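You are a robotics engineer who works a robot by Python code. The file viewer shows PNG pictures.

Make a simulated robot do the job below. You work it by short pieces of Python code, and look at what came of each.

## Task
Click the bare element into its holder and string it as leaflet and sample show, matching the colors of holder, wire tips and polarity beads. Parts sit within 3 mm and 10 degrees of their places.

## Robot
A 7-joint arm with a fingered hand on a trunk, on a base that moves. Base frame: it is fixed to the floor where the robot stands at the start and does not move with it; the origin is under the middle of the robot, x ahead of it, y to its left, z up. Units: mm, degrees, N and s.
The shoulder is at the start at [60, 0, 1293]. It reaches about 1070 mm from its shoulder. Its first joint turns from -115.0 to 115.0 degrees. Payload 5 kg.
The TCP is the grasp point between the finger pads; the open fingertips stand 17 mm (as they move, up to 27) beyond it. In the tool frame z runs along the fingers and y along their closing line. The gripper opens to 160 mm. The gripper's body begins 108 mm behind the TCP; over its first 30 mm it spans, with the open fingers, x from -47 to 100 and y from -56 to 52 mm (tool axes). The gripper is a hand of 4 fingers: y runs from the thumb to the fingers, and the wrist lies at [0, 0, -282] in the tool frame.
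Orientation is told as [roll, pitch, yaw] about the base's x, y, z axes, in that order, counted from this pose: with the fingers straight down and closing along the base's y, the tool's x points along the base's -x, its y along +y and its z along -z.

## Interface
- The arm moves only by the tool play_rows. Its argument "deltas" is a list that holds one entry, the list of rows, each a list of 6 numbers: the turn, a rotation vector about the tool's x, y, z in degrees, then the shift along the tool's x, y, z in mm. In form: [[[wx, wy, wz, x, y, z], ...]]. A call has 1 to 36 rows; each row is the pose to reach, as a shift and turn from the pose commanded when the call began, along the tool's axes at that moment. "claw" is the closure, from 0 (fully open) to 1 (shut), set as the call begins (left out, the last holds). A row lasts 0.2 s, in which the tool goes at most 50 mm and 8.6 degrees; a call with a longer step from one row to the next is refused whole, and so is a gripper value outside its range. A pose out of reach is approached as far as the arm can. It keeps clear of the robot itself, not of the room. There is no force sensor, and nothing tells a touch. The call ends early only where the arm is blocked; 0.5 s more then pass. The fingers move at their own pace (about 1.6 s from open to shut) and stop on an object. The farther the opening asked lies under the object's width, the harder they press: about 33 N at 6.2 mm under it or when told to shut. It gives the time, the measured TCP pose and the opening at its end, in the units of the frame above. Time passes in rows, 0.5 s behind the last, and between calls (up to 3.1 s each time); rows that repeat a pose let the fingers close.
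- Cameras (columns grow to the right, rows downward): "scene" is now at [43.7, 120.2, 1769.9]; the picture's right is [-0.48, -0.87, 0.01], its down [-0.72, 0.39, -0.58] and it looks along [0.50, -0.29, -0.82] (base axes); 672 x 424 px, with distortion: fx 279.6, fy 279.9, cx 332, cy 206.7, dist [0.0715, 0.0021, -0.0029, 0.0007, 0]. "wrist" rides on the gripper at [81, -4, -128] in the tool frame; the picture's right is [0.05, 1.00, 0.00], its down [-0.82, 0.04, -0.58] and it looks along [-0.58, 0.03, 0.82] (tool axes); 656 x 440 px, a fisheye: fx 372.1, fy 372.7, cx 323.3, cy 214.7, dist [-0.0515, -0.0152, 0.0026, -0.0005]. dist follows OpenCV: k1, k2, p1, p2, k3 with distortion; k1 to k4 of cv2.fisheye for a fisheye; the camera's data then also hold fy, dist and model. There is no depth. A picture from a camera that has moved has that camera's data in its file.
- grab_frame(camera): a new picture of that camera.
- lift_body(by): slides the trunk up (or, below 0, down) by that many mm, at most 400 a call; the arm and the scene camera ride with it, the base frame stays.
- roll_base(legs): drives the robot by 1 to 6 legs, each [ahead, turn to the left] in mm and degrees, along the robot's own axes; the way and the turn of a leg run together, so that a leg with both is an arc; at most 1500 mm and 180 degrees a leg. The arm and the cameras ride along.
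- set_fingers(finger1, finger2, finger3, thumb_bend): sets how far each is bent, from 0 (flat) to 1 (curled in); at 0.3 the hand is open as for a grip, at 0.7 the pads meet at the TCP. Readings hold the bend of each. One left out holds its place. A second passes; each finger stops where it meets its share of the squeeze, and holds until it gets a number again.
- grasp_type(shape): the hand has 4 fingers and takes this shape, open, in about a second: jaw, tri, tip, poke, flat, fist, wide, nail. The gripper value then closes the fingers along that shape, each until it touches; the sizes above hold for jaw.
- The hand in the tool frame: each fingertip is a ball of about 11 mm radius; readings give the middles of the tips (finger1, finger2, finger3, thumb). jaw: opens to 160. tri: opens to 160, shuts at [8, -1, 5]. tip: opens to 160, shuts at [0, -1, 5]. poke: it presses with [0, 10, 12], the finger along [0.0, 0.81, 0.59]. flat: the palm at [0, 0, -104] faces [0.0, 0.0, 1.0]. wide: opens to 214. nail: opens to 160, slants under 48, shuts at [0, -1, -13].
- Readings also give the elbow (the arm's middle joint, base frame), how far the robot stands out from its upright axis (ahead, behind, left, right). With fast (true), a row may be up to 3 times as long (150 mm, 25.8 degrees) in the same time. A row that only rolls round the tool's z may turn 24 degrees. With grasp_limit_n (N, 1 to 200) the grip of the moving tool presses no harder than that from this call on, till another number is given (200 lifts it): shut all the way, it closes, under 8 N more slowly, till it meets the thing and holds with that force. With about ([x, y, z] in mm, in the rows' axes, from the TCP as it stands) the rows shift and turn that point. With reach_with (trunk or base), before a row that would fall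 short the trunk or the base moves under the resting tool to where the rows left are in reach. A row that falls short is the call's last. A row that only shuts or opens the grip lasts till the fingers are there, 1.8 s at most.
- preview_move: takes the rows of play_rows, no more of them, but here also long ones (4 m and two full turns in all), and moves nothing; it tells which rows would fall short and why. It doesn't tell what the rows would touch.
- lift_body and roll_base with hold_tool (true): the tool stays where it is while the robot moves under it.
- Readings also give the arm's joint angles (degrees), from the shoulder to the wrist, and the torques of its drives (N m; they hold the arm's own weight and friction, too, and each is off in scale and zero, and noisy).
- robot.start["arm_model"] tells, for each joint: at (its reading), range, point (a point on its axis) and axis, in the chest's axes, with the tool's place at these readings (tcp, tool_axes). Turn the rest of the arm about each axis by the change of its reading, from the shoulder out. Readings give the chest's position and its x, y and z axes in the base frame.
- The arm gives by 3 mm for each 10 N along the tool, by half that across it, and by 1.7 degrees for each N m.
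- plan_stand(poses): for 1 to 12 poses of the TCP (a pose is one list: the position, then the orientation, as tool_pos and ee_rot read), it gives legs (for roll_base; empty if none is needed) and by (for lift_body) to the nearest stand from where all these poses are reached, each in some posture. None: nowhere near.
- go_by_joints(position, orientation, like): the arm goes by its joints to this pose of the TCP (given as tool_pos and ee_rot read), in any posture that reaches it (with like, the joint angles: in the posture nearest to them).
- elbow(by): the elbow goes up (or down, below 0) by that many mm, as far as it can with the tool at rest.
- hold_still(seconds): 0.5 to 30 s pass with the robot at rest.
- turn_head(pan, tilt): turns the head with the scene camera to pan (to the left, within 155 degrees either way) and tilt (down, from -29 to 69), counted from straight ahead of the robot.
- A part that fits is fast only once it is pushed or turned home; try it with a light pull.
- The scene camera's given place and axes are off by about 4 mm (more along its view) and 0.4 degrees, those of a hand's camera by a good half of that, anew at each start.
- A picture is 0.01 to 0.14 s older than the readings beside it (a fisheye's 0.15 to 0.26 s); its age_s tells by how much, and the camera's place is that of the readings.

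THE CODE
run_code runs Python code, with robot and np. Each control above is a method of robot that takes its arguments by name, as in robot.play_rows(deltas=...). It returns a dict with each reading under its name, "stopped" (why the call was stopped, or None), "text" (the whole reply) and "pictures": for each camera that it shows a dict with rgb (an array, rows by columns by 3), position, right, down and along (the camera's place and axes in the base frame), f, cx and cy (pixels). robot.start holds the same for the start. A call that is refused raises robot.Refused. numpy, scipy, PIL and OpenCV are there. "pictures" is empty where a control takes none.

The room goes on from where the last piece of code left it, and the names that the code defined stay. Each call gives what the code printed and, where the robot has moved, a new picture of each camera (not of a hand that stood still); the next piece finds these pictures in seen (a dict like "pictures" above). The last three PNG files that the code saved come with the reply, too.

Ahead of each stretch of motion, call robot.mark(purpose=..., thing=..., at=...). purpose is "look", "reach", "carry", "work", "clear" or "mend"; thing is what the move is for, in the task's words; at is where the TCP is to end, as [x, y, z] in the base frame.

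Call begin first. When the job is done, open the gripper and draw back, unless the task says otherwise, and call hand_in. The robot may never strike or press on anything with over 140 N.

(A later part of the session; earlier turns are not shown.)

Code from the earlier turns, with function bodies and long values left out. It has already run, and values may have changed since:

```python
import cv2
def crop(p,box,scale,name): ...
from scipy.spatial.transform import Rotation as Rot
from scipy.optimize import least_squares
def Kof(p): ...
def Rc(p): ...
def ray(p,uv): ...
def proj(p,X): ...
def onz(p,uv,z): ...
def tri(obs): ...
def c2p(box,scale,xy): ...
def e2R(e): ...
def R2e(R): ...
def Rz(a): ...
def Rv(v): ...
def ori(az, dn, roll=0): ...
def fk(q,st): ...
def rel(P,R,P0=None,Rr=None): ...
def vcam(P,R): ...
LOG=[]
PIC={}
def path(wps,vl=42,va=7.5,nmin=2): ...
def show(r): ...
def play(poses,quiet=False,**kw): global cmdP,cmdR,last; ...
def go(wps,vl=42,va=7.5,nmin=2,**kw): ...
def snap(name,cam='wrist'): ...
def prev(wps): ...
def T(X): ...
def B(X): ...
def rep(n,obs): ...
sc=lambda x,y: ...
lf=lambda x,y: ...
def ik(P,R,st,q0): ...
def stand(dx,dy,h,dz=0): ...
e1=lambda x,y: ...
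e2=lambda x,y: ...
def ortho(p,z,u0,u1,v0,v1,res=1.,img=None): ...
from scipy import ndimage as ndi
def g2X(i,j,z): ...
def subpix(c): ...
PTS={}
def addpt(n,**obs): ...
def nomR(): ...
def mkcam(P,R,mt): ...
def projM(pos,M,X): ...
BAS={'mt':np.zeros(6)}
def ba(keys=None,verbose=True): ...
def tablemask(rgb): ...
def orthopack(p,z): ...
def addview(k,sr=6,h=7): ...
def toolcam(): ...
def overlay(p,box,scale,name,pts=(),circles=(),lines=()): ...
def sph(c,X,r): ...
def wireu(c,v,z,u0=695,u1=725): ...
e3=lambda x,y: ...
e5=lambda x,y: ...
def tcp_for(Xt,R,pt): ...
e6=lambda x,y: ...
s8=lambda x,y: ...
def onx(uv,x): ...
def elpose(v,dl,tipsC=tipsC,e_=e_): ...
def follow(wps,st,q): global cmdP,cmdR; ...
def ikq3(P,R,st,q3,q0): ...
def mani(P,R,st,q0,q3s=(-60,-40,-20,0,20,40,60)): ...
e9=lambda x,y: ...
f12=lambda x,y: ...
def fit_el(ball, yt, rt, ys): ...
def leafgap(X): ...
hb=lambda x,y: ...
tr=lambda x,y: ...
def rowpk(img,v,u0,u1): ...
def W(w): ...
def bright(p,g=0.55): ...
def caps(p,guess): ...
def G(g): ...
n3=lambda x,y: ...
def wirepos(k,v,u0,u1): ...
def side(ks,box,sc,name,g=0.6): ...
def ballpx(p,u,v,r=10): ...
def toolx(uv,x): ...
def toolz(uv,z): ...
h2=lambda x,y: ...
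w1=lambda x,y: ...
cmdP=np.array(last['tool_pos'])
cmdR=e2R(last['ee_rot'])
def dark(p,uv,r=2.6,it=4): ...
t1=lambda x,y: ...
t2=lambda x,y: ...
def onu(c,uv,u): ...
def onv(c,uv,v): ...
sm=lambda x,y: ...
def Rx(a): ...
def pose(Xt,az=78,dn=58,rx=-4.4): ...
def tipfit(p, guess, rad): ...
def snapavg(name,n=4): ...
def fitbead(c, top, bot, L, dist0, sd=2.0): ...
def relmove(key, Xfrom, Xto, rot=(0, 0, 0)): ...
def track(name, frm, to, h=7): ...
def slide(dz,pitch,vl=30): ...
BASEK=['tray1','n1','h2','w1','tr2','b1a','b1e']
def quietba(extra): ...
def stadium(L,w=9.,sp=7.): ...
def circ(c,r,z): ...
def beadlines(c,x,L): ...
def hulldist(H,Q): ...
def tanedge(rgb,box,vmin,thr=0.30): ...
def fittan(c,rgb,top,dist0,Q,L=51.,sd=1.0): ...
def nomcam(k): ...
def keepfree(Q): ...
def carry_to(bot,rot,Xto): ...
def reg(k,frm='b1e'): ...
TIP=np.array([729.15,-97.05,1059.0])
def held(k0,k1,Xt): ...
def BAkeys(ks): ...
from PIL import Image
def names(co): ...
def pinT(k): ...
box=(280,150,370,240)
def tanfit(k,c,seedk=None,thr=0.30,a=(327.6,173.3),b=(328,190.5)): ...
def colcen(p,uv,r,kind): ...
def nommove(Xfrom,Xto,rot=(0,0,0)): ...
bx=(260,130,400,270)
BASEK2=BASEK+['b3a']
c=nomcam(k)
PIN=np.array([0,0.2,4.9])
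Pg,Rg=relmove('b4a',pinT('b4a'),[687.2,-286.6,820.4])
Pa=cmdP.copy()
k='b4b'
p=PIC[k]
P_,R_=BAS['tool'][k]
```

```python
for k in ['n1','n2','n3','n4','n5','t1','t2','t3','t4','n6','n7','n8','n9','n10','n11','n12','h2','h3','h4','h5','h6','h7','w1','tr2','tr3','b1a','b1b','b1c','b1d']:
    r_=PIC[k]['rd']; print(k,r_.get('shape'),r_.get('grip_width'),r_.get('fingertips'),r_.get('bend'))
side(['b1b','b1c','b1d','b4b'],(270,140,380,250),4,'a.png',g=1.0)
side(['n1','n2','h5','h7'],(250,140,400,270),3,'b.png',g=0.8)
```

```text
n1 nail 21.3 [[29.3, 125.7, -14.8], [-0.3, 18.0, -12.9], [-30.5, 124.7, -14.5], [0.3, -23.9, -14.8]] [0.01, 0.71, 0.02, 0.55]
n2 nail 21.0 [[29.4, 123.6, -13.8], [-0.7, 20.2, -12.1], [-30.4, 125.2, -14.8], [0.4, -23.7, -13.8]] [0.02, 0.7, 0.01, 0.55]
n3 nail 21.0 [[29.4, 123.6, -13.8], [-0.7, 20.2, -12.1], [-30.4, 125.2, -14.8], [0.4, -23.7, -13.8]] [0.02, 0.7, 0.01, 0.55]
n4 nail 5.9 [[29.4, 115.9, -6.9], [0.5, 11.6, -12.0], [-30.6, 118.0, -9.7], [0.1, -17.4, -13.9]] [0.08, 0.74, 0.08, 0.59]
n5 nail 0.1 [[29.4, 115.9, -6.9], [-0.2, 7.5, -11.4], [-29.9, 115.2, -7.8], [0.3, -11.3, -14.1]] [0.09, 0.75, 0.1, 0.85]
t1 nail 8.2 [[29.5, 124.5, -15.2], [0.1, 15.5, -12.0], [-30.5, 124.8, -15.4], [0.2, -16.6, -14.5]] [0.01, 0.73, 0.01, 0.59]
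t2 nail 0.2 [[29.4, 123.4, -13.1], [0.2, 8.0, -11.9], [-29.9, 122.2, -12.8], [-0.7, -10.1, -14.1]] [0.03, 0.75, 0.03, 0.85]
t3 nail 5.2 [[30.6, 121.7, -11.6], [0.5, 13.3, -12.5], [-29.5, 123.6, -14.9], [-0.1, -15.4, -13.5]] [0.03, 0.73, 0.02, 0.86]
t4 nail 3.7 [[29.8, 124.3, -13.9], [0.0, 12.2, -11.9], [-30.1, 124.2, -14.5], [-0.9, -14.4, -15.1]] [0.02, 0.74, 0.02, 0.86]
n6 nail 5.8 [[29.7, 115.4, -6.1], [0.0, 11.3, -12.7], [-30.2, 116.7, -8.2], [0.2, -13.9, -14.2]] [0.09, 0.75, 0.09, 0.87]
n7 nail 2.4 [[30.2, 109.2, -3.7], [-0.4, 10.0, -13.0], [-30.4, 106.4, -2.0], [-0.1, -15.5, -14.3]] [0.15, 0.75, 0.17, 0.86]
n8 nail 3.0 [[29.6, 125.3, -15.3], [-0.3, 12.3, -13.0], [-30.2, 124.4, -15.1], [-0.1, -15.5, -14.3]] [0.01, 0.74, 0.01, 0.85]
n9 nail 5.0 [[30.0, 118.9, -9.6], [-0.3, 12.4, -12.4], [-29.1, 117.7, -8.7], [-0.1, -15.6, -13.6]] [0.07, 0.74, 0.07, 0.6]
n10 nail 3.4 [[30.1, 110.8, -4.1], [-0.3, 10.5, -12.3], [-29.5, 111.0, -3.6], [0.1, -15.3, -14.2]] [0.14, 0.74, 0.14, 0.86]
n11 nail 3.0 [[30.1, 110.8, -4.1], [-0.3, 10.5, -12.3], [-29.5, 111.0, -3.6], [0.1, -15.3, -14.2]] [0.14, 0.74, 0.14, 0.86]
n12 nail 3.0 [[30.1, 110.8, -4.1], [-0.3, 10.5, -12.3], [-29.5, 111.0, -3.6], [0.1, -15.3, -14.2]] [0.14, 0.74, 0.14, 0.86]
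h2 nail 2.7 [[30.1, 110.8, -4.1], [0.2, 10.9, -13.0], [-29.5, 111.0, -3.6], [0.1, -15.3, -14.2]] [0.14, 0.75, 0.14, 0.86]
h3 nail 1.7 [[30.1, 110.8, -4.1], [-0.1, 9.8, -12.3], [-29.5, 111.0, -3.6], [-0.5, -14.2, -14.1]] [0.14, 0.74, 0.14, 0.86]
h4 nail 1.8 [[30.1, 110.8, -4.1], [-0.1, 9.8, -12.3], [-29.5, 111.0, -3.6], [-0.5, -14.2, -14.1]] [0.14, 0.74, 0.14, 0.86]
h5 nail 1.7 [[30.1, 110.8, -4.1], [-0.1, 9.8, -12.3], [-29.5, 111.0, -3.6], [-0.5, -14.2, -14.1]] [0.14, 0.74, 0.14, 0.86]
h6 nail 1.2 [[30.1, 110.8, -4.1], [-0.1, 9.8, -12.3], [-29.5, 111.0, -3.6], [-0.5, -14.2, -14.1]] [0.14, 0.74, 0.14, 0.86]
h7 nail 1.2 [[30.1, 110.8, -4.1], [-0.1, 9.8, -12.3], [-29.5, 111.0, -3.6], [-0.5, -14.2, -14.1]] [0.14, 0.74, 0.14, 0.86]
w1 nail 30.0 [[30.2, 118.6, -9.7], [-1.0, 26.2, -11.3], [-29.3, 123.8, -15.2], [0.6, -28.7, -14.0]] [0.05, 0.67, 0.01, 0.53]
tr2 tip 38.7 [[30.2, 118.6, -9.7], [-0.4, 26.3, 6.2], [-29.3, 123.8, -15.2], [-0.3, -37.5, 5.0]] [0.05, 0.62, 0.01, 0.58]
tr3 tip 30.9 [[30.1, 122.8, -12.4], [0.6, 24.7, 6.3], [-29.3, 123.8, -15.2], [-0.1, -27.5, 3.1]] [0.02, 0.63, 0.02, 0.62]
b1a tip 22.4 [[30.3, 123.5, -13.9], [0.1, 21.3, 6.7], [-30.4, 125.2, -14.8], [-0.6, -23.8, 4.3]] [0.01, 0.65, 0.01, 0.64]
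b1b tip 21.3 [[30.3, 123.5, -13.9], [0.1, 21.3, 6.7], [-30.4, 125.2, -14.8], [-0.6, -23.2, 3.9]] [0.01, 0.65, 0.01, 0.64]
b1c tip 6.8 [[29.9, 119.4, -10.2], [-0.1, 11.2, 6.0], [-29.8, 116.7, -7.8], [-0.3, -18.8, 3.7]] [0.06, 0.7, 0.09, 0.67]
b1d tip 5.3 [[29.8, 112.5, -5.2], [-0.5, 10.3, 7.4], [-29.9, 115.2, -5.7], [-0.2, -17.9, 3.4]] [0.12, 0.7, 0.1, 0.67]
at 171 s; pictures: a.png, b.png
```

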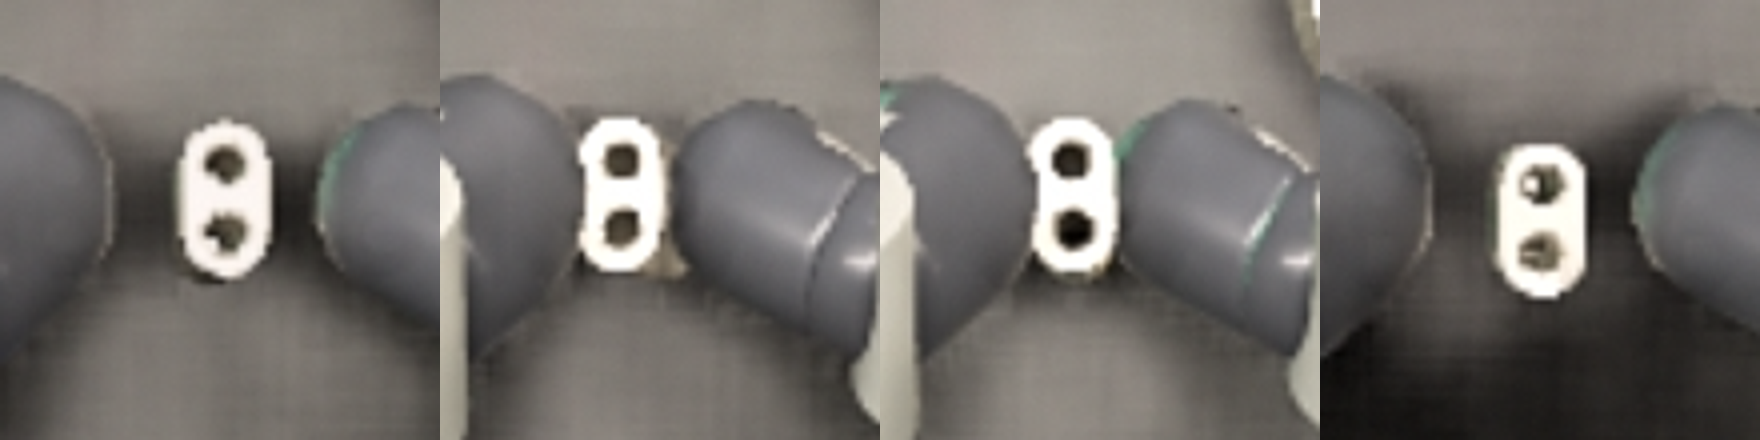

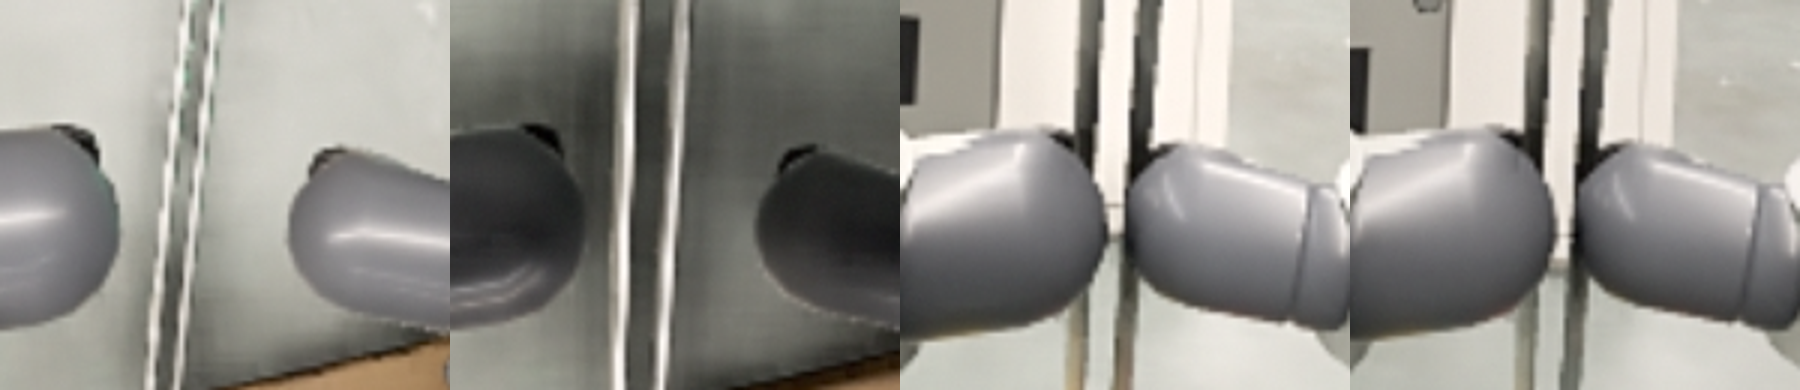

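```python
for r_,P__,R__ in LOG:
    if P__[2]<850:
        z=R__[:,2]; print(r_['time_s'],r_.get('shape'),T(P__).round(1),'dn',np.degrees(np.arcsin(-z[2])).round(0),(np.array(r_['tool_pos'])-P__).round(1),r_['joint torques'][4:],r_['fingertips'][1],r_['fingertips'][3],r_['grip_width'])
p=PIC['b4b']; q=dict(p); q['rgb']=(255*(p['rgb']/255.)**0.6).astype(np.uint8); crop(q,(180,130,470,280),4,'a.png')
```

```text
20.4 tip [712.  205.7 832.2] dn 36.0 [-1.2  2.2  0.3] [0.76, -1.26, -0.05] [-0.1, 26.1, 5.8] [-0.5, -27.8, 3.9] 31.5
22.3 tip [712.  205.7 832.2] dn 36.0 [-0.9  2.1  0.4] [0.64, -1.43, -0.1] [0.2, 11.2, 6.4] [0.2, -16.1, 4.1] 6.3
30.5 fingers [701.4 178.  821.4] dn 52.0 [0.2 0.5 6. ] [-0.04, 0.31, -0.26] [0.1, 4.7, 6.1] [0.0, -10.1, 3.5] 127.3
31.6 tip [701.4 178.  833.4] dn 52.0 [-0.9  2.5  0.2] [0.48, -1.22, -0.14] [0.0, 40.2, 5.7] [0.4, -45.9, 3.8] 62.7
54.3 nail [738.2  47.6 817.5] dn 89.0 [-2.2  0.5  0.8] [-0.16, -0.64, -0.01] [-0.7, 20.2, -12.1] [0.4, -23.7, -13.8] 21.0
55.8 nail [740.6  46.8 799.2] dn 89.0 [-0.8  1.6  2.1] [-0.21, -0.43, -0.11] [-0.7, 20.2, -12.1] [0.4, -23.7, -13.8] 21.0
57.1 nail [740.6  46.8 799.2] dn 89.0 [-0.7  1.8  2.1] [-0.37, -0.39, -0.08] [0.5, 11.6, -12.0] [0.1, -17.4, -13.9] 5.9
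58.9 nail [740.6  46.8 815.2] dn 89.0 [-1.7  4.1  0.5] [-0.27, -0.71, -0.02] [-0.2, 7.5, -11.4] [0.3, -11.3, -14.1] 0.1
60.1 nail [740.6  46.8 815.2] dn 89.0 [-1.7  3.9  0.5] [-0.16, -0.81, -0.13] [0.1, 15.5, -12.0] [0.2, -16.6, -14.5] 8.2
61.0 nail [740.6  46.8 815.2] dn 89.0 [-1.7  3.9  0.5] [0.01, -0.7, -0.1] [0.2, 8.0, -11.9] [-0.7, -10.1, -14.1] 0.2
62.0 nail [740.6  46.8 815.2] dn 89.0 [-1.7  3.9  0.5] [-0.21, -0.61, -0.16] [0.5, 13.3, -12.5] [-0.1, -15.4, -13.5] 5.2
62.7 nail [740.6  46.8 815.2] dn 89.0 [-1.8  3.9  0.5] [-0.15, -0.7, 0.07] [0.0, 12.2, -11.9] [-0.9, -14.4, -15.1] 3.7
63.6 nail [740.6  46.8 815.2] dn 89.0 [-1.7  3.9  0.5] [-0.13, -0.67, -0.2] [0.0, 18.5, -12.1] [-0.2, -20.9, -14.1] 15.9
64.5 nail [740.6  46.8 801.8] dn 89.0 [-2.7  0.6 -0.7] [-0.3, -0.66, -0.03] [0.0, 18.5, -12.1] [0.2, -21.8, -14.6] 16.9
65.8 nail [740.6  46.8 801.8] dn 89.0 [-1.7  0.9  2. ] [-0.14, -0.68, -0.05] [0.0, 11.3, -12.7] [0.2, -13.9, -14.2] 5.8
66.9 nail [740.6  46.8 811.8] dn 89.0 [-2.8  1.1  0.4] [-0.08, -0.63, -0.12] [-0.4, 10.0, -13.0] [-0.1, -15.5, -14.3] 2.4
70.7 nail [740.6  46.8 811.8] dn 89.0 [-2.6  1.1  0.8] [-0.21, -0.5, -0.02] [-0.1, 17.3, -12.8] [0.1, -20.0, -13.7] 13.9
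71.7 nail [740.6  46.8 801.3] dn 89.0 [-1.   0.9 -0.1] [-0.06, -0.52, -0.12] [-0.1, 17.3, -12.8] [0.1, -20.0, -13.7] 14.2
72.8 nail [740.6  46.8 801.3] dn 89.0 [-1.1  1.3  0.1] [-0.11, -0.65, 0.0] [-0.3, 12.4, -12.4] [-0.1, -15.6, -13.6] 5.0
73.9 nail [740.6  46.8 811.3] dn 89.0 [-0.6  2.2  0. ] [-0.05, -0.62, -0.16] [-0.3, 10.5, -12.3] [0.1, -15.3, -14.2] 3.4
120.7 tip [ 685.6 -454.3  824.3] dn 52.0 [-0.5  0.1  3.8] [0.58, 0.84, -0.38] [0.1, 21.3, 6.7] [-0.6, -23.2, 3.9] 21.3
122.2 tip [ 685.6 -454.3  824.3] dn 52.0 [-2.1 -0.7  3.2] [1.28, 1.11, -0.41] [-0.1, 11.2, 6.0] [-0.3, -18.8, 3.7] 6.8
123.8 tip [ 685.6 -454.3  849.3] dn 52.0 [ 0.6 -0.2  1.7] [-0.14, -1.33, -0.06] [-0.5, 10.3, 7.4] [-0.2, -17.9, 3.4] 5.3
155.7 tip [ 765.7 -351.4  849.2] dn 47.0 [ 3.6 -0.2  0. ] [0.37, -1.27, -0.2] [-0.2, 21.7, 6.2] [0.2, -23.2, 4.1] 23.1
157.2 tip [ 765.7 -351.4  849.2] dn 47.0 [ 3.4 -0.3  0. ] [0.24, -1.38, -0.16] [0.2, 12.7, 6.4] [0.1, -15.0, 3.7] 6.0
171.4 tip [ 684.2 -289.2  824.2] dn 60.0 [1.2 1.9 4.9] [0.66, 0.92, -0.37] [-0.1, 20.3, 7.0] [-0.2, -22.2, 3.1] 20.9
at 171 s; pictures: a.png
```

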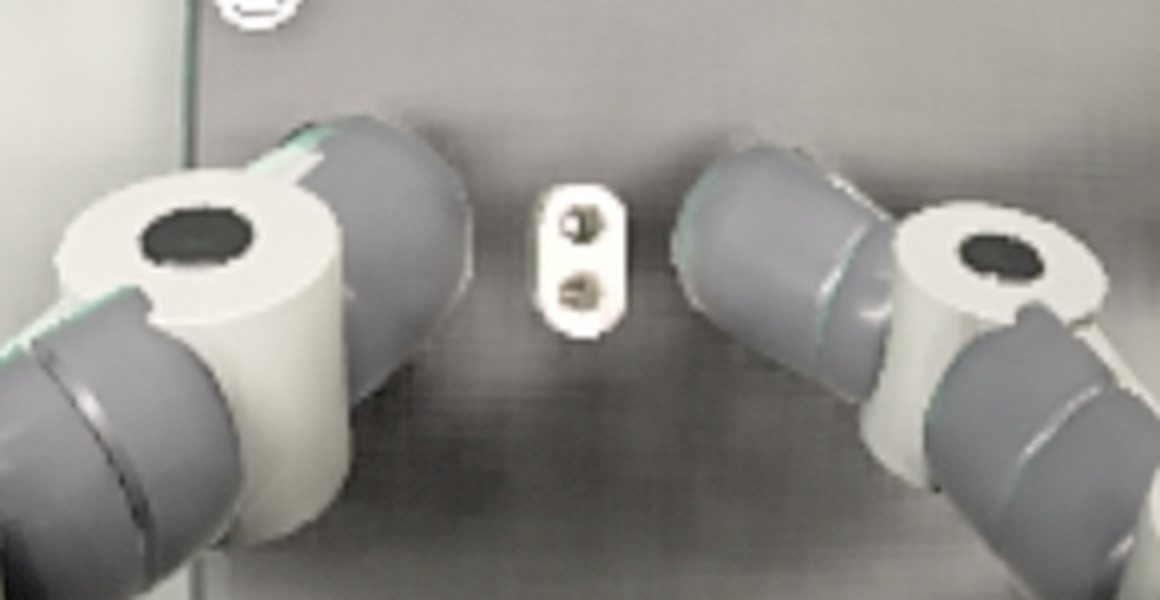

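```python
pin=cmdP+cmdR@PIN; Rn=ori(78,53)@Rx(-4.4); Rh=ori(78,56)@Rx(-4.4)
def at(pin,R): return (pin-R@PIN,R)
up=pin+B([0.3,-0.2,5.0])
robot.mark(purpose="reach",thing="second white bead",at=[float(x) for x in at(up+[0,0,-4.5],Rn)[0]])
rows=[at(up,Rh)]+[at(up,Rn)]*5+[at(up+[0,0,-2.5],Rn),at(up+[0,0,-4.5],Rn)]
play(rows,claw=1.0,grasp_limit_n=2.5)
p=snap('b4c'); crop(p,bx,6,'a.png')
```

```text
t 173.3 stop None pos [610.6, -425.7, 828.4] rot [4.3, 37.1, -102.1] w 6.6 q [-15.7, 87.4, -54.8, 102.1, -47.9, -112.8, 119.4]
  cmd [ 609.23 -425.84  824.37] [   4.4   37.  -102. ] err [1.37 0.14 4.03] roterr [ 0.11  0.06 -0.04]
  tips [[29.7, 111.9, -6.0], [0.3, 12.7, 6.0], [-30.2, 113.1, -6.6], [-0.9, -16.1, 3.5]] bend [0.12, 0.69, 0.12, 0.68] tq [3.16, -18.38, -7.45, -0.34, -0.12, -0.09, -0.21]
at 173 s; pictures: scene, wrist, a.png
```

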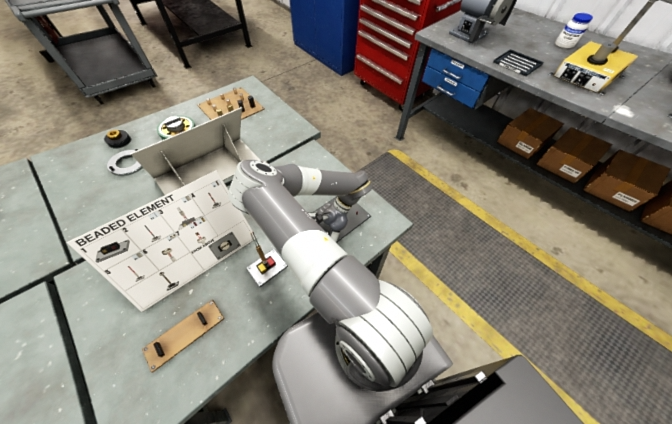

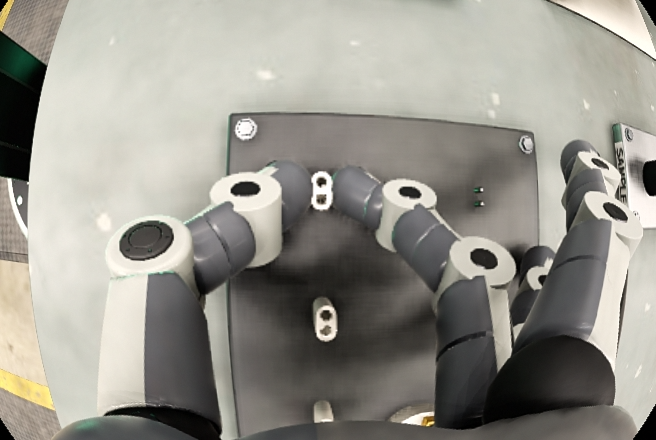

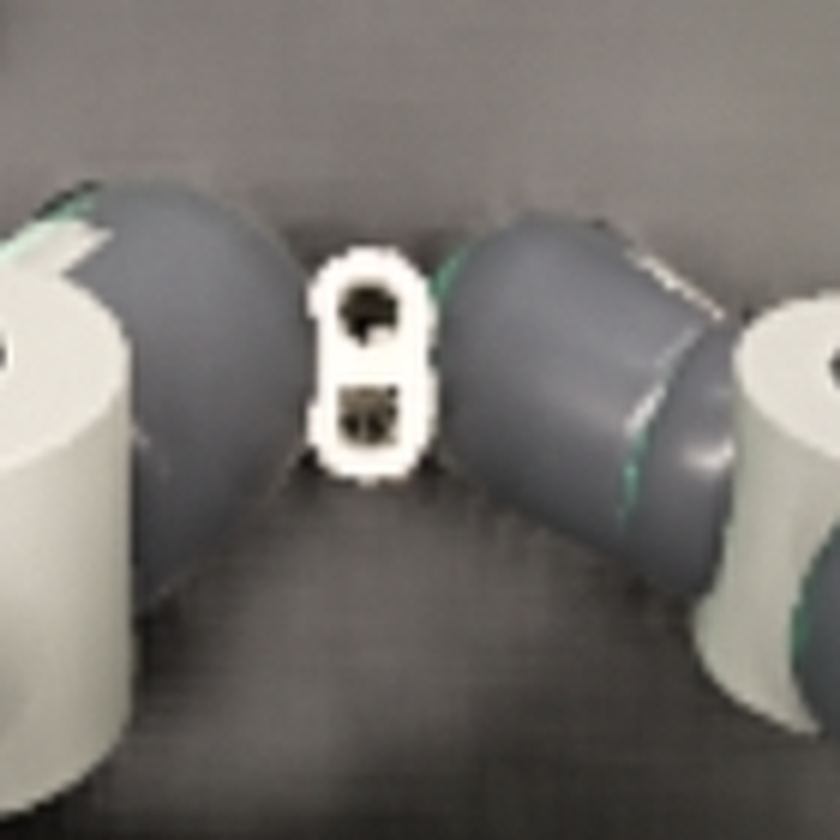

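```python
Pa,Ra_=cmdP.copy(),cmdR.copy()
robot.mark(purpose="carry",thing="second white bead",at=[float(x) for x in B([729,-97,1085])])
play([(Pa+[0,0,d],Ra_) for d in (6,15,30)])
p=snap('b4d'); crop(p,box,9,'a.png'); crop(PIC['b1d'],box,9,'b.png'); crop(PIC['b1e'],box,9,'c.png')
```

```text
t 174.3 stop None pos [612.3, -425.5, 854.4] rot [4.4, 36.9, -102.0] w 6.3 q [-16.8, 84.7, -56.5, 104.6, -48.9, -114.3, 120.2]
  cmd [ 609.23 -425.84  854.37] [   4.4   37.  -102. ] err [3.07 0.34 0.03] roterr [-0.1   0.02  0.  ]
  tips [[29.7, 111.9, -6.0], [0.3, 12.7, 6.0], [-30.2, 113.1, -6.6], [-0.1, -16.8, 3.7]] bend [0.12, 0.69, 0.12, 0.68] tq [3.38, -22.14, -9.17, -1.0, -0.26, -1.55, 0.01]
at 174 s; pictures: scene, wrist, a.png, b.png, c.png
```

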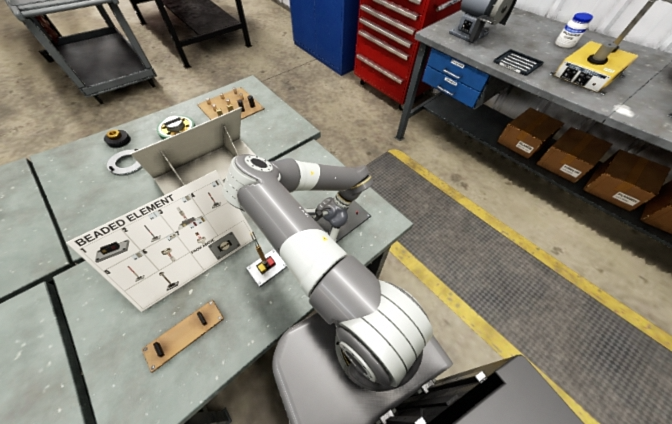

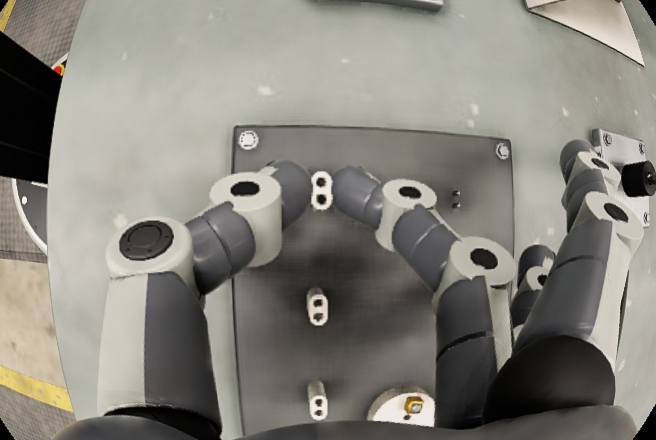

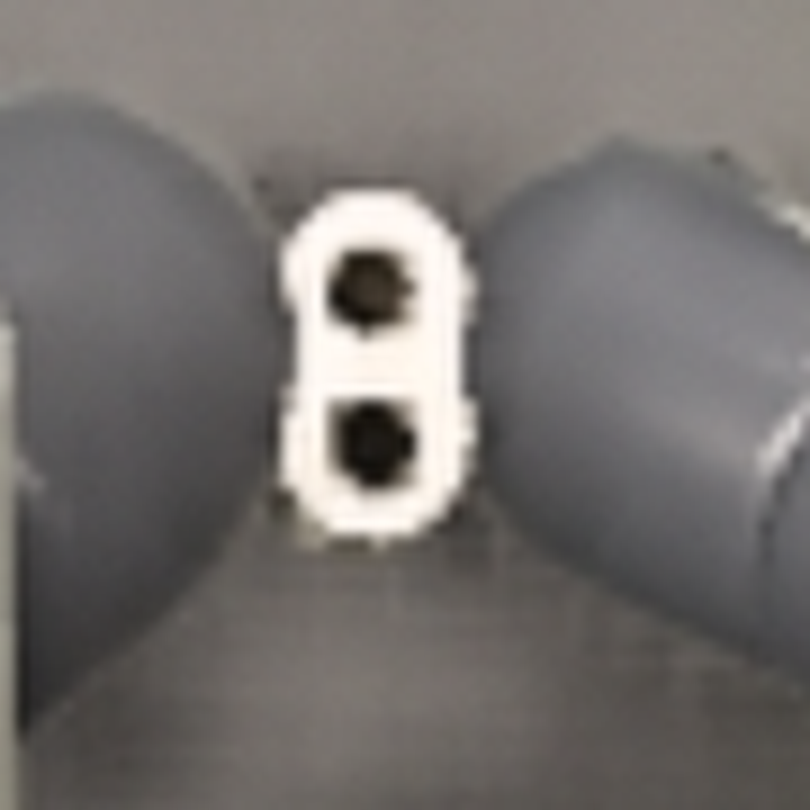

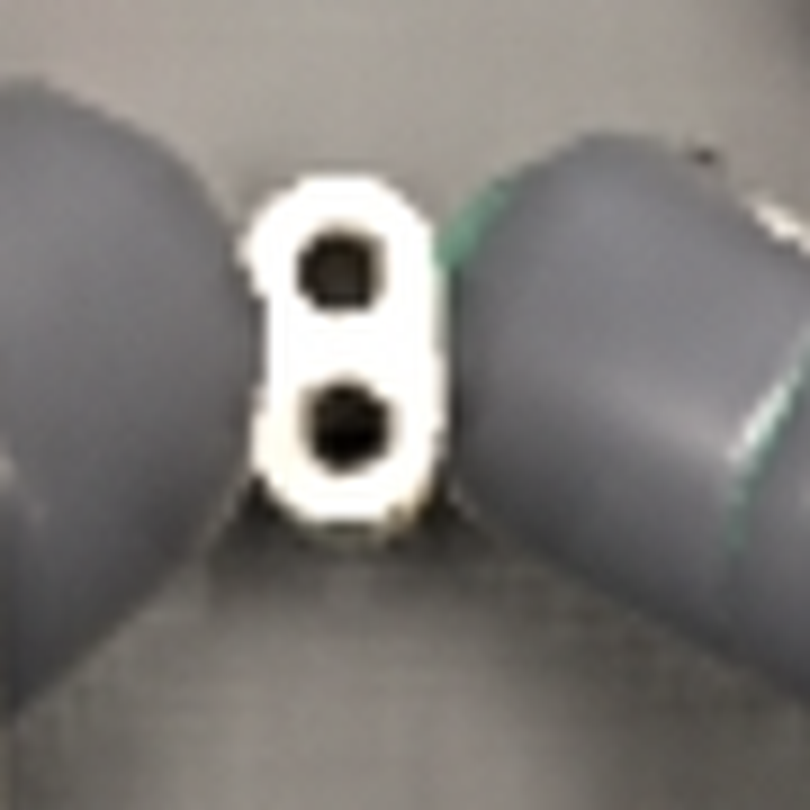

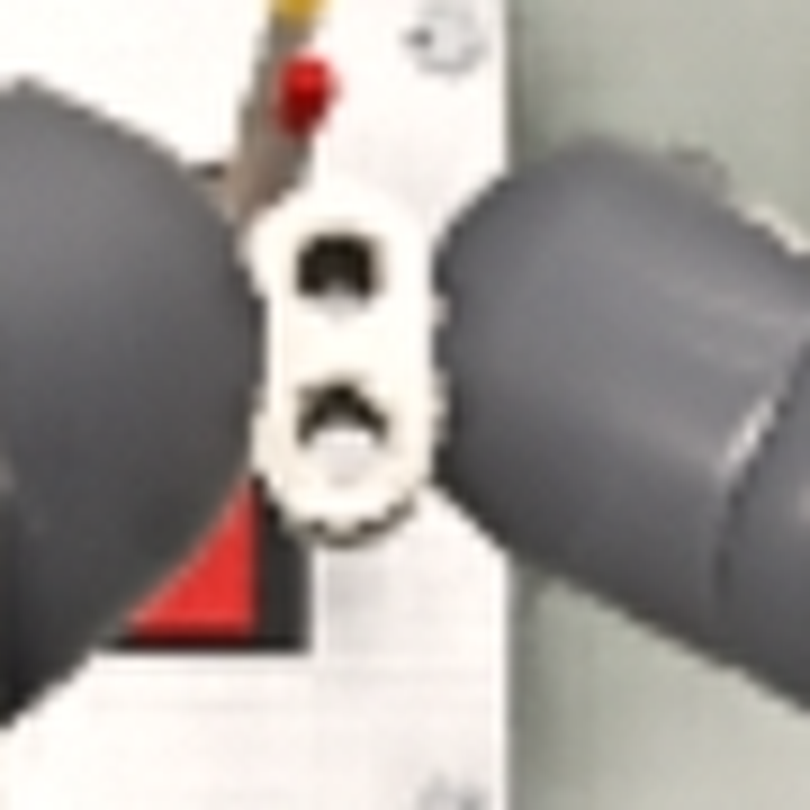

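```python
k='b4d';c=nomcam(k); top=[dark(PIC[k],c2p(box,9,(370,290)),r=6),dark(PIC[k],c2p(box,9,(374,443)),r=6)]; print(top,np.linalg.norm(top[0]-top[1]))
tp=T(c['position']+153*ray(c,np.mean(top,0))); print(tp,T(cmdP+cmdR@PIN))
a_,b_=[T(onz(c,t_,tp[2])) for t_ in top]; print(a_-b_,np.degrees(np.arctan2(-(a_-b_)[0],(a_-b_)[1])))
Pc,Rc_=carry_to(tp-[0,0,20.5],(0,0,-3),TIP+np.array([0,-20,7]))
robot.mark(purpose="carry",thing="second white bead",at=[float(x) for x in Pc])
go([(B([712,-190,1040]),Rc_),(Pc,Rc_)],vl=40)
p=snap('b4e'); crop(p,(280,125,370,225),9,'a.png')
```

```text
[array([320.31, 181.77]), array([320.98, 198.83])] 17.072016647056415
[ 684.06 -287.17  851.75] [ 685.03 -286.94  850.48]
[-0.24  7.04  0.  ] 1.9192619773521213
t 176.9 stop None pos [687.2, -268.0, 1086.7] rot [4.5, 37.1, -104.9] w 6.3 q [-49.7, 54.6, -73.9, 124.1, -60.4, -113.8, 143.5]
  cmd [ 686.46 -268.1  1087.92] [   4.4   37.  -105. ] err [ 0.74  0.1  -1.22] roterr [ 0.08 -0.1   0.04]
  tips [[29.7, 111.9, -6.0], [0.3, 12.7, 6.0], [-30.2, 113.1, -6.6], [-0.1, -16.8, 3.7]] bend [0.12, 0.69, 0.12, 0.68] tq [3.33, -15.74, -7.1, -4.6, 0.27, -1.22, -0.11]
at 177 s; pictures: scene, wrist, a.png
```

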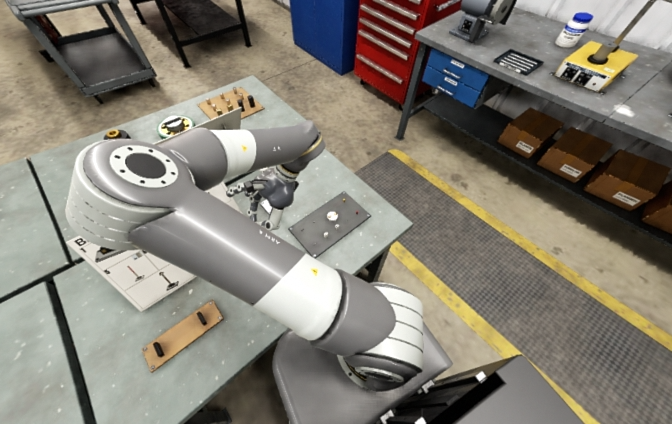

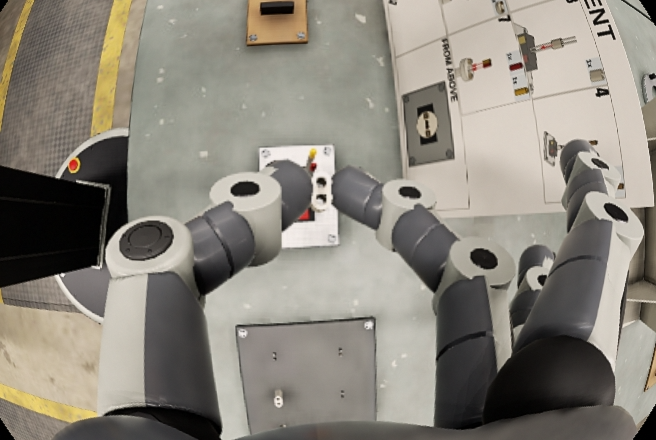

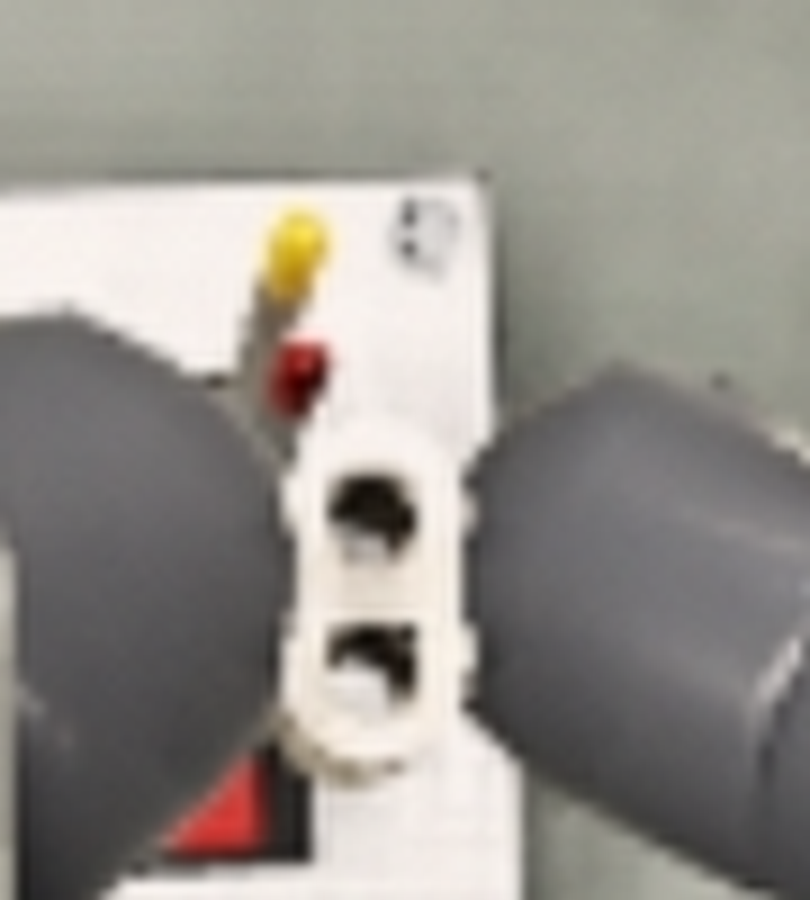

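```python
def rays(c,U,V):
    return np.array([ray(c,(u,v)) for u,v in zip(U.ravel(),V.ravel())]).reshape(U.shape+(3,))
def crescfit(c,top,L,dist0,rb=2.2,half=7,sp=3.5,file=None,x0=None,sdist=1.0):
    ctr=np.mean(top,0); u0,v0=int(ctr[0])-half,int(min(t_[1] for t_ in top))-half; u1,v1=int(ctr[0])+half+2,int(max(t_[1] for t_ in top))+half+2; ss=3
    # rays on a coarse grid, interpolated
    Ug,Vg=np.meshgrid(np.linspace(u0-1,u1+1,5),np.linspace(v0-1,v1+1,9)); Dg=T(rays(c,Ug,Vg))
    U,V=np.meshgrid(np.arange(u0*ss,u1*ss)/ss-(ss-1)/(2*ss),np.arange(v0*ss,v1*ss)/ss-(ss-1)/(2*ss))
    D=np.stack([ndi.map_coordinates(Dg[...,j],[(V-v0+1)/(v1-v0+2)*8,(U-u0+1)/(u1-u0+2)*4],order=1) for j in range(3)],-1); C=T(c['position'])
    g=c['rgb'][v0:v1,u0:u1].astype(float).mean(2); Up,Vp=np.meshgrid(np.arange(u0,u1),np.arange(v0,v1))
    m=np.min([np.hypot(Up-t_[0],Vp-t_[1]) for t_ in top],0)<rb*372/dist0+1.3
    sg=lambda d:1/(1+np.exp(-np.clip(d/0.05,-30,30)))
    def mdl(x):
        Rr=Rv(x[3:6]); o=Rr.T@(C-x[:3]); d=D@Rr; out=0; thr=0
        A=o+d*((0-o[2])/d[...,2:3]); Bb=o+d*((-L-o[2])/d[...,2:3])
        for s_ in ((sp,-sp) if len(top)==2 else (0,)):
            a=sg(x[6]-np.hypot(A[...,0],A[...,1]-s_)); b=sg(x[6]-np.hypot(Bb[...,0],Bb[...,1]-s_)); out=out+a*(1-b); thr=thr+a*b
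        f=lambda z:ndi.gaussian_filter(z,abs(x[7])*ss).reshape(v1-v0,ss,u1-u0,ss).mean((1,3))
        return x[8]+(x[9]-x[8])*f(out)+(x[10]-x[8])*f(thr)
    xi=np.r_[T(c['position']+dist0*ray(c,ctr)),(0,0,0) if x0 is None else x0,rb,0.4,235,30,220]
    def f(x): return np.r_[(mdl(x)-g)[m]/18,(np.linalg.norm(x[:3]-C)-dist0)/sdist,(x[6]-rb)/0.05,(proj(c,B(np.array([x[:3]+Rv(x[3:6])@np.array([0,s_,0]) for s_ in ((sp,-sp) if len(top)==2 else (0,))])))-np.array(top)).ravel()/0.3]
    o=least_squares(f,xi,diff_step=None,x_scale=[.1,.1,1,.5,.5,1,.1,.1,10,10,10]); x=o.x; bot=x[:3]+Rv(x[3:6])@np.array([0,0,-L])
    print('top',x[:3],'rot',x[3:6],'bottom',bot,'par',x[6:],'rms',np.sqrt(np.mean((mdl(x)-g)[m]**2)).round(1))
    if file: Image.fromarray(np.clip(np.hstack([g,mdl(x)]),0,255).astype(np.uint8)).resize(((u1-u0)*2*16,(v1-v0)*16),Image.NEAREST).save(file)
    return x,bot
k='b4e'; print(reg(k)); bx2=(280,125,370,225)
for c in (BAS['cam'][k],nomcam(k)):
    x,bot=crescfit(c,top,20.5,152.5,file='a.png')
    for nm,uv in (('y',(300,240)),('r',(303,368))): print(nm,T(onz(c,c2p(bx2,9,uv),1057.5)),T(onz(c,colcen(PIC[k],c2p(bx2,9,uv),4,nm),1056.5)))
# same fit on the first white bead, which went on well
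topo=[dark(PIC['b1d'],c2p(box,9,(340,270)),r=6),dark(PIC['b1d'],c2p(box,9,(348,425)),r=6)]
x1,b1_=crescfit(BAS['cam']['b1e'],topo,20.5,152.5,x0=(0,-4,0))
```

```text
mount [-0.24 -0.1   0.65 -0.17 -0.05  0.02] +- [0.66 0.44 0.59 0.07 0.05 0.05] zt 799.26 +- 0.98
b4e tool-cmd [ 1.38  0.24 -0.59]
[0.95, 0.9, None, 0.8]
top [ 728.55 -115.95 1080.91] rot [-1.04 -2.12 -2.82] bottom [ 729.3  -116.34 1060.43] par [  2.13   0.77 224.34  24.16 201.33] rms 19.6
y [ 727.96  -94.49 1057.5 ] [ 727.79  -94.83 1056.5 ]
r [ 727.74 -101.57 1057.5 ] [ 727.49 -101.21 1056.5 ]
top [ 727.24 -116.48 1081.5 ] rot [-1.05 -2.06 -2.88] bottom [ 727.97 -116.87 1061.02] par [  2.13   0.77 224.34  24.16 201.33] rms 19.6
y [ 726.69  -94.9  1057.5 ] [ 726.53  -95.24 1056.5 ]
r [ 726.46 -102.   1057.5 ] [ 726.21 -101.65 1056.5 ]
top [ 728.43 -119.13 1088.21] rot [ 0.1  -4.71  0.78] bottom [ 730.12 -119.08 1067.78] par [  1.99   0.76 239.46  37.43 225.11] rms 16.1
at 177 s; pictures: a.png
```

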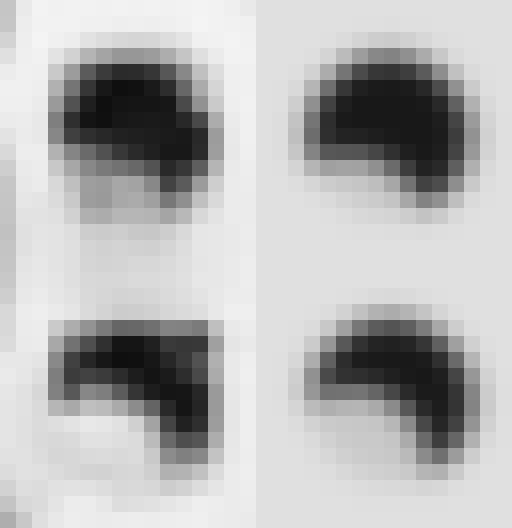

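```python
c=nomcam('b4e')
for d0 in (152.5,155):
    x,bot=crescfit(c,top,20.5,d0,file='a.png',sdist=0.03)
for k in ('b1e','b1f','b1g'):
    print(k); c1=nomcam(k); x1,b1_=crescfit(c1,topo,20.5,152.5,x0=(0,-4,0),sdist=0.03)
c1=nomcam('b1e'); print([T(onz(c1,PTS[n]['b1e'],1057.5)) for n in ('ytip','rtip')],[PTS[n]['b1e'] for n in ('ytip','rtip')])
side(['b1e','b1f','b1g','b4e'],(290,135,350,225),7,'b.png',g=1.3)
```

```text
top [ 726.86 -116.84 1085.59] rot [-0.91 -2.17 -2.88] bottom [ 727.62 -117.19 1065.11] par [  2.08   0.78 223.33  25.14 203.41] rms 21.9
top [ 727.09 -116.62 1083.12] rot [-0.99 -2.1  -2.88] bottom [ 727.83 -117.   1062.64] par [  2.11   0.77 223.71  24.35 202.21] rms 20.2
b1e
top [ 726.18 -119.54 1087.26] rot [ 0.09 -4.68  0.78] bottom [ 727.85 -119.49 1066.83] par [  1.98   0.76 239.9   37.66 225.12] rms 16.5
b1f
top [ 727.12  -97.21 1080.99] rot [ 5.88 -1.83 -0.72] bottom [ 727.79  -95.11 1060.61] par [  1.98   1.36 250.21 -73.63  76.58] rms 31.7
b1g
top [ 726.47  -95.93 1073.01] rot [ 0.12 -0.14 -0.95] bottom [ 726.52  -95.89 1052.51] par [  2.01   0.83 234.26  29.76 110.83] rms 23.4
[array([ 727.24,  -93.92, 1057.5 ]), array([ 726.93, -101.2 , 1057.5 ])] [array([314.33, 144.33]), array([313.78, 158.56])]
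at 177 s; pictures: a.png, b.png
```

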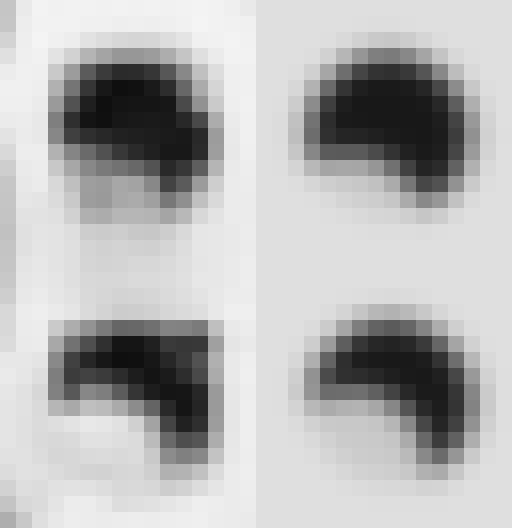

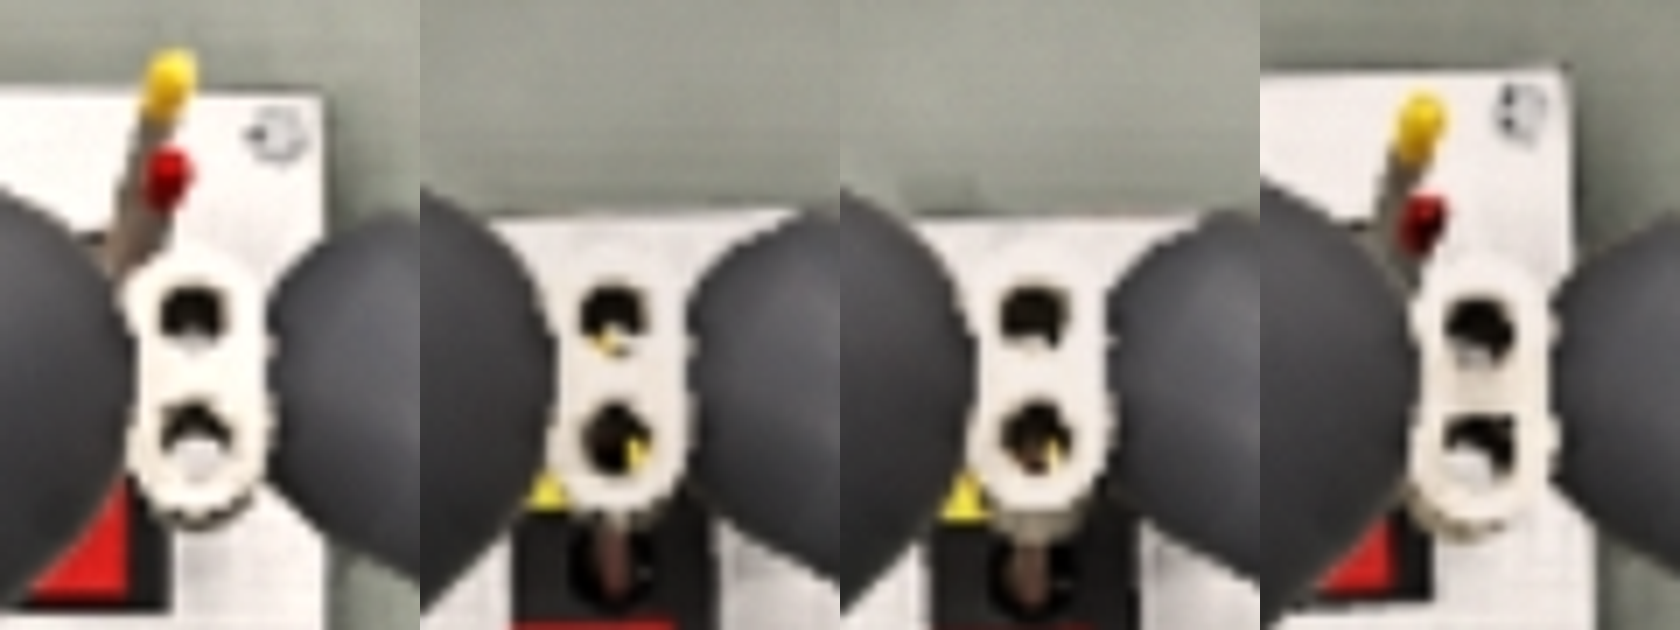

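```python
Pn,Rn=nommove([727.68,-117.12,1064.4],[726.2,-98.1,1063.5],(0.9,2.1,0.7))
robot.mark(purpose="carry",thing="second white bead",at=[float(x) for x in Pn])
go([(Pn,Rn)],vl=9)
p=snap('b4f'); k='b4f'; print(reg(k)); 
def marks(k,c,pts,bx_,sc,file,g=1.0):
    q=dict(PIC[k]); q['rgb']=(255*(q['rgb']/255.)**g).astype(np.uint8); crop(q,bx_,sc,file); im=np.array(Image.open(file).convert('RGB')).copy()
    for X,col in pts:
        uv=proj(c,B(np.array(X,float))); cv2.circle(im,tuple(int(v) for v in (uv+.5-np.array(bx_[:2]))*sc),3,col,-1)
    Image.fromarray(im).save(file)
marks(k,BAS['cam'][k],[((727.96,-94.49,1057.5),(0,200,0)),((727.74,-101.57,1057.5),(0,0,255))],(295,160,355,230),13,'a.png',g=0.8)
# bead bottom carried along with the hand
Pe,Re=PIC['b4e']['cmdP'],PIC['b4e']['cmdR']; bt=Re.T@(B([727.68,-117.12,1064.4])-Pe); P_,R_=BAS['tool'][k]; print('bottom',T(P_+R_@bt))
print([dark(p,t_,r=6) for t_ in top],top)
```

```text
t 178.4 stop None pos [691.3, -249.6, 1086.9] rot [2.1, 37.8, -105.5] w 6.3 q [-50.9, 53.8, -72.5, 123.2, -61.5, -113.3, 146.0]
  cmd [ 689.76 -249.74 1086.98] [   1.69   37.77 -105.94] err [ 1.54  0.14 -0.08] roterr [-0.06 -0.32  0.19]
  tips [[29.7, 111.9, -6.0], [0.3, 12.7, 6.0], [-30.2, 113.1, -6.6], [-0.1, -16.8, 3.7]] bend [0.12, 0.69, 0.12, 0.68] tq [2.82, -17.56, -7.68, -5.72, 0.25, -1.04, -0.05]
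mount [-0.19 -0.1   0.71 -0.17 -0.05  0.03] +- [0.66 0.44 0.59 0.07 0.05 0.05] zt 799.35 +- 0.99
b4f tool-cmd [2.42 0.25 0.62]
[0.93, 0.96, None, None]
bottom [ 728.63  -97.36 1064.12]
[array([321.2 , 180.89]), array([321.07, 198.77])] [array([320.31, 181.77]), array([320.98, 198.83])]
at 178 s; pictures: scene, wrist, a.png
```

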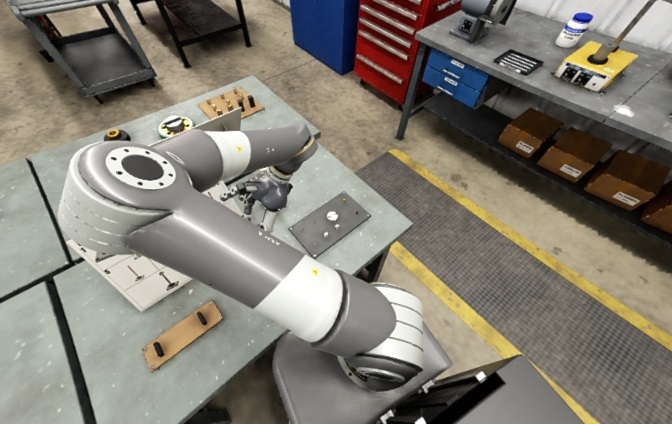

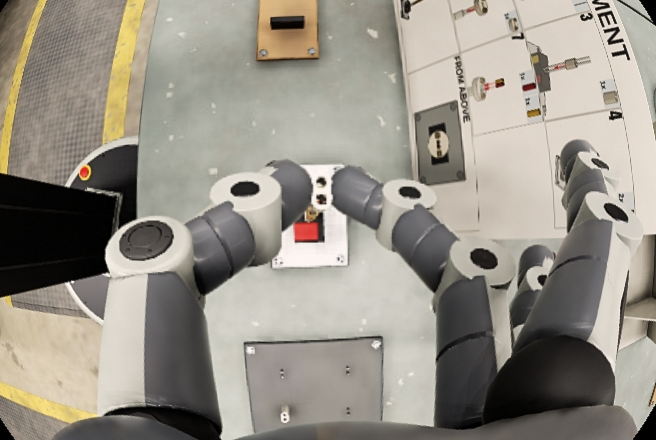

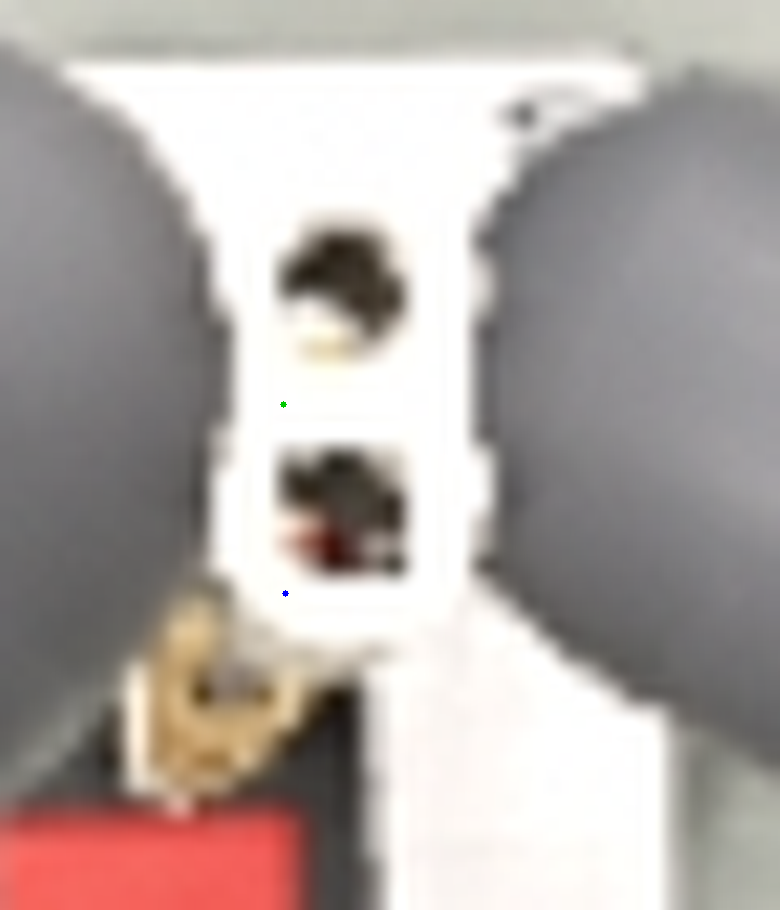

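```python
Pa,Ra_=cmdP.copy(),cmdR.copy(); dv=B([0.2,0.2,0])
robot.mark(purpose="work",thing="second white bead",at=[float(x) for x in Pa+dv+[0,0,-14]])
play([(Pa+dv+[0,0,-d],Ra_) for d in (1.5,4.5,7.5,11,14)])
p=snap('b4g'); crop(p,(295,160,355,230),13,'a.png')
```

```text
t 179.8 stop None pos [691.2, -248.1, 1073.8] rot [2.1, 37.8, -105.5] w 6.3 q [-50.0, 55.0, -70.8, 123.3, -60.6, -112.5, 144.5]
  cmd [ 690.   -249.58 1072.98] [   1.69   37.77 -105.94] err [1.2  1.48 0.82] roterr [-0.06 -0.32  0.19]
  tips [[29.7, 111.9, -6.0], [0.3, 12.7, 6.0], [-30.2, 113.1, -6.6], [-0.1, -16.8, 3.7]] bend [0.12, 0.69, 0.12, 0.68] tq [2.23, -16.34, -8.25, -5.39, 0.3, -1.07, -0.29]
at 180 s; pictures: scene, wrist, a.png
```

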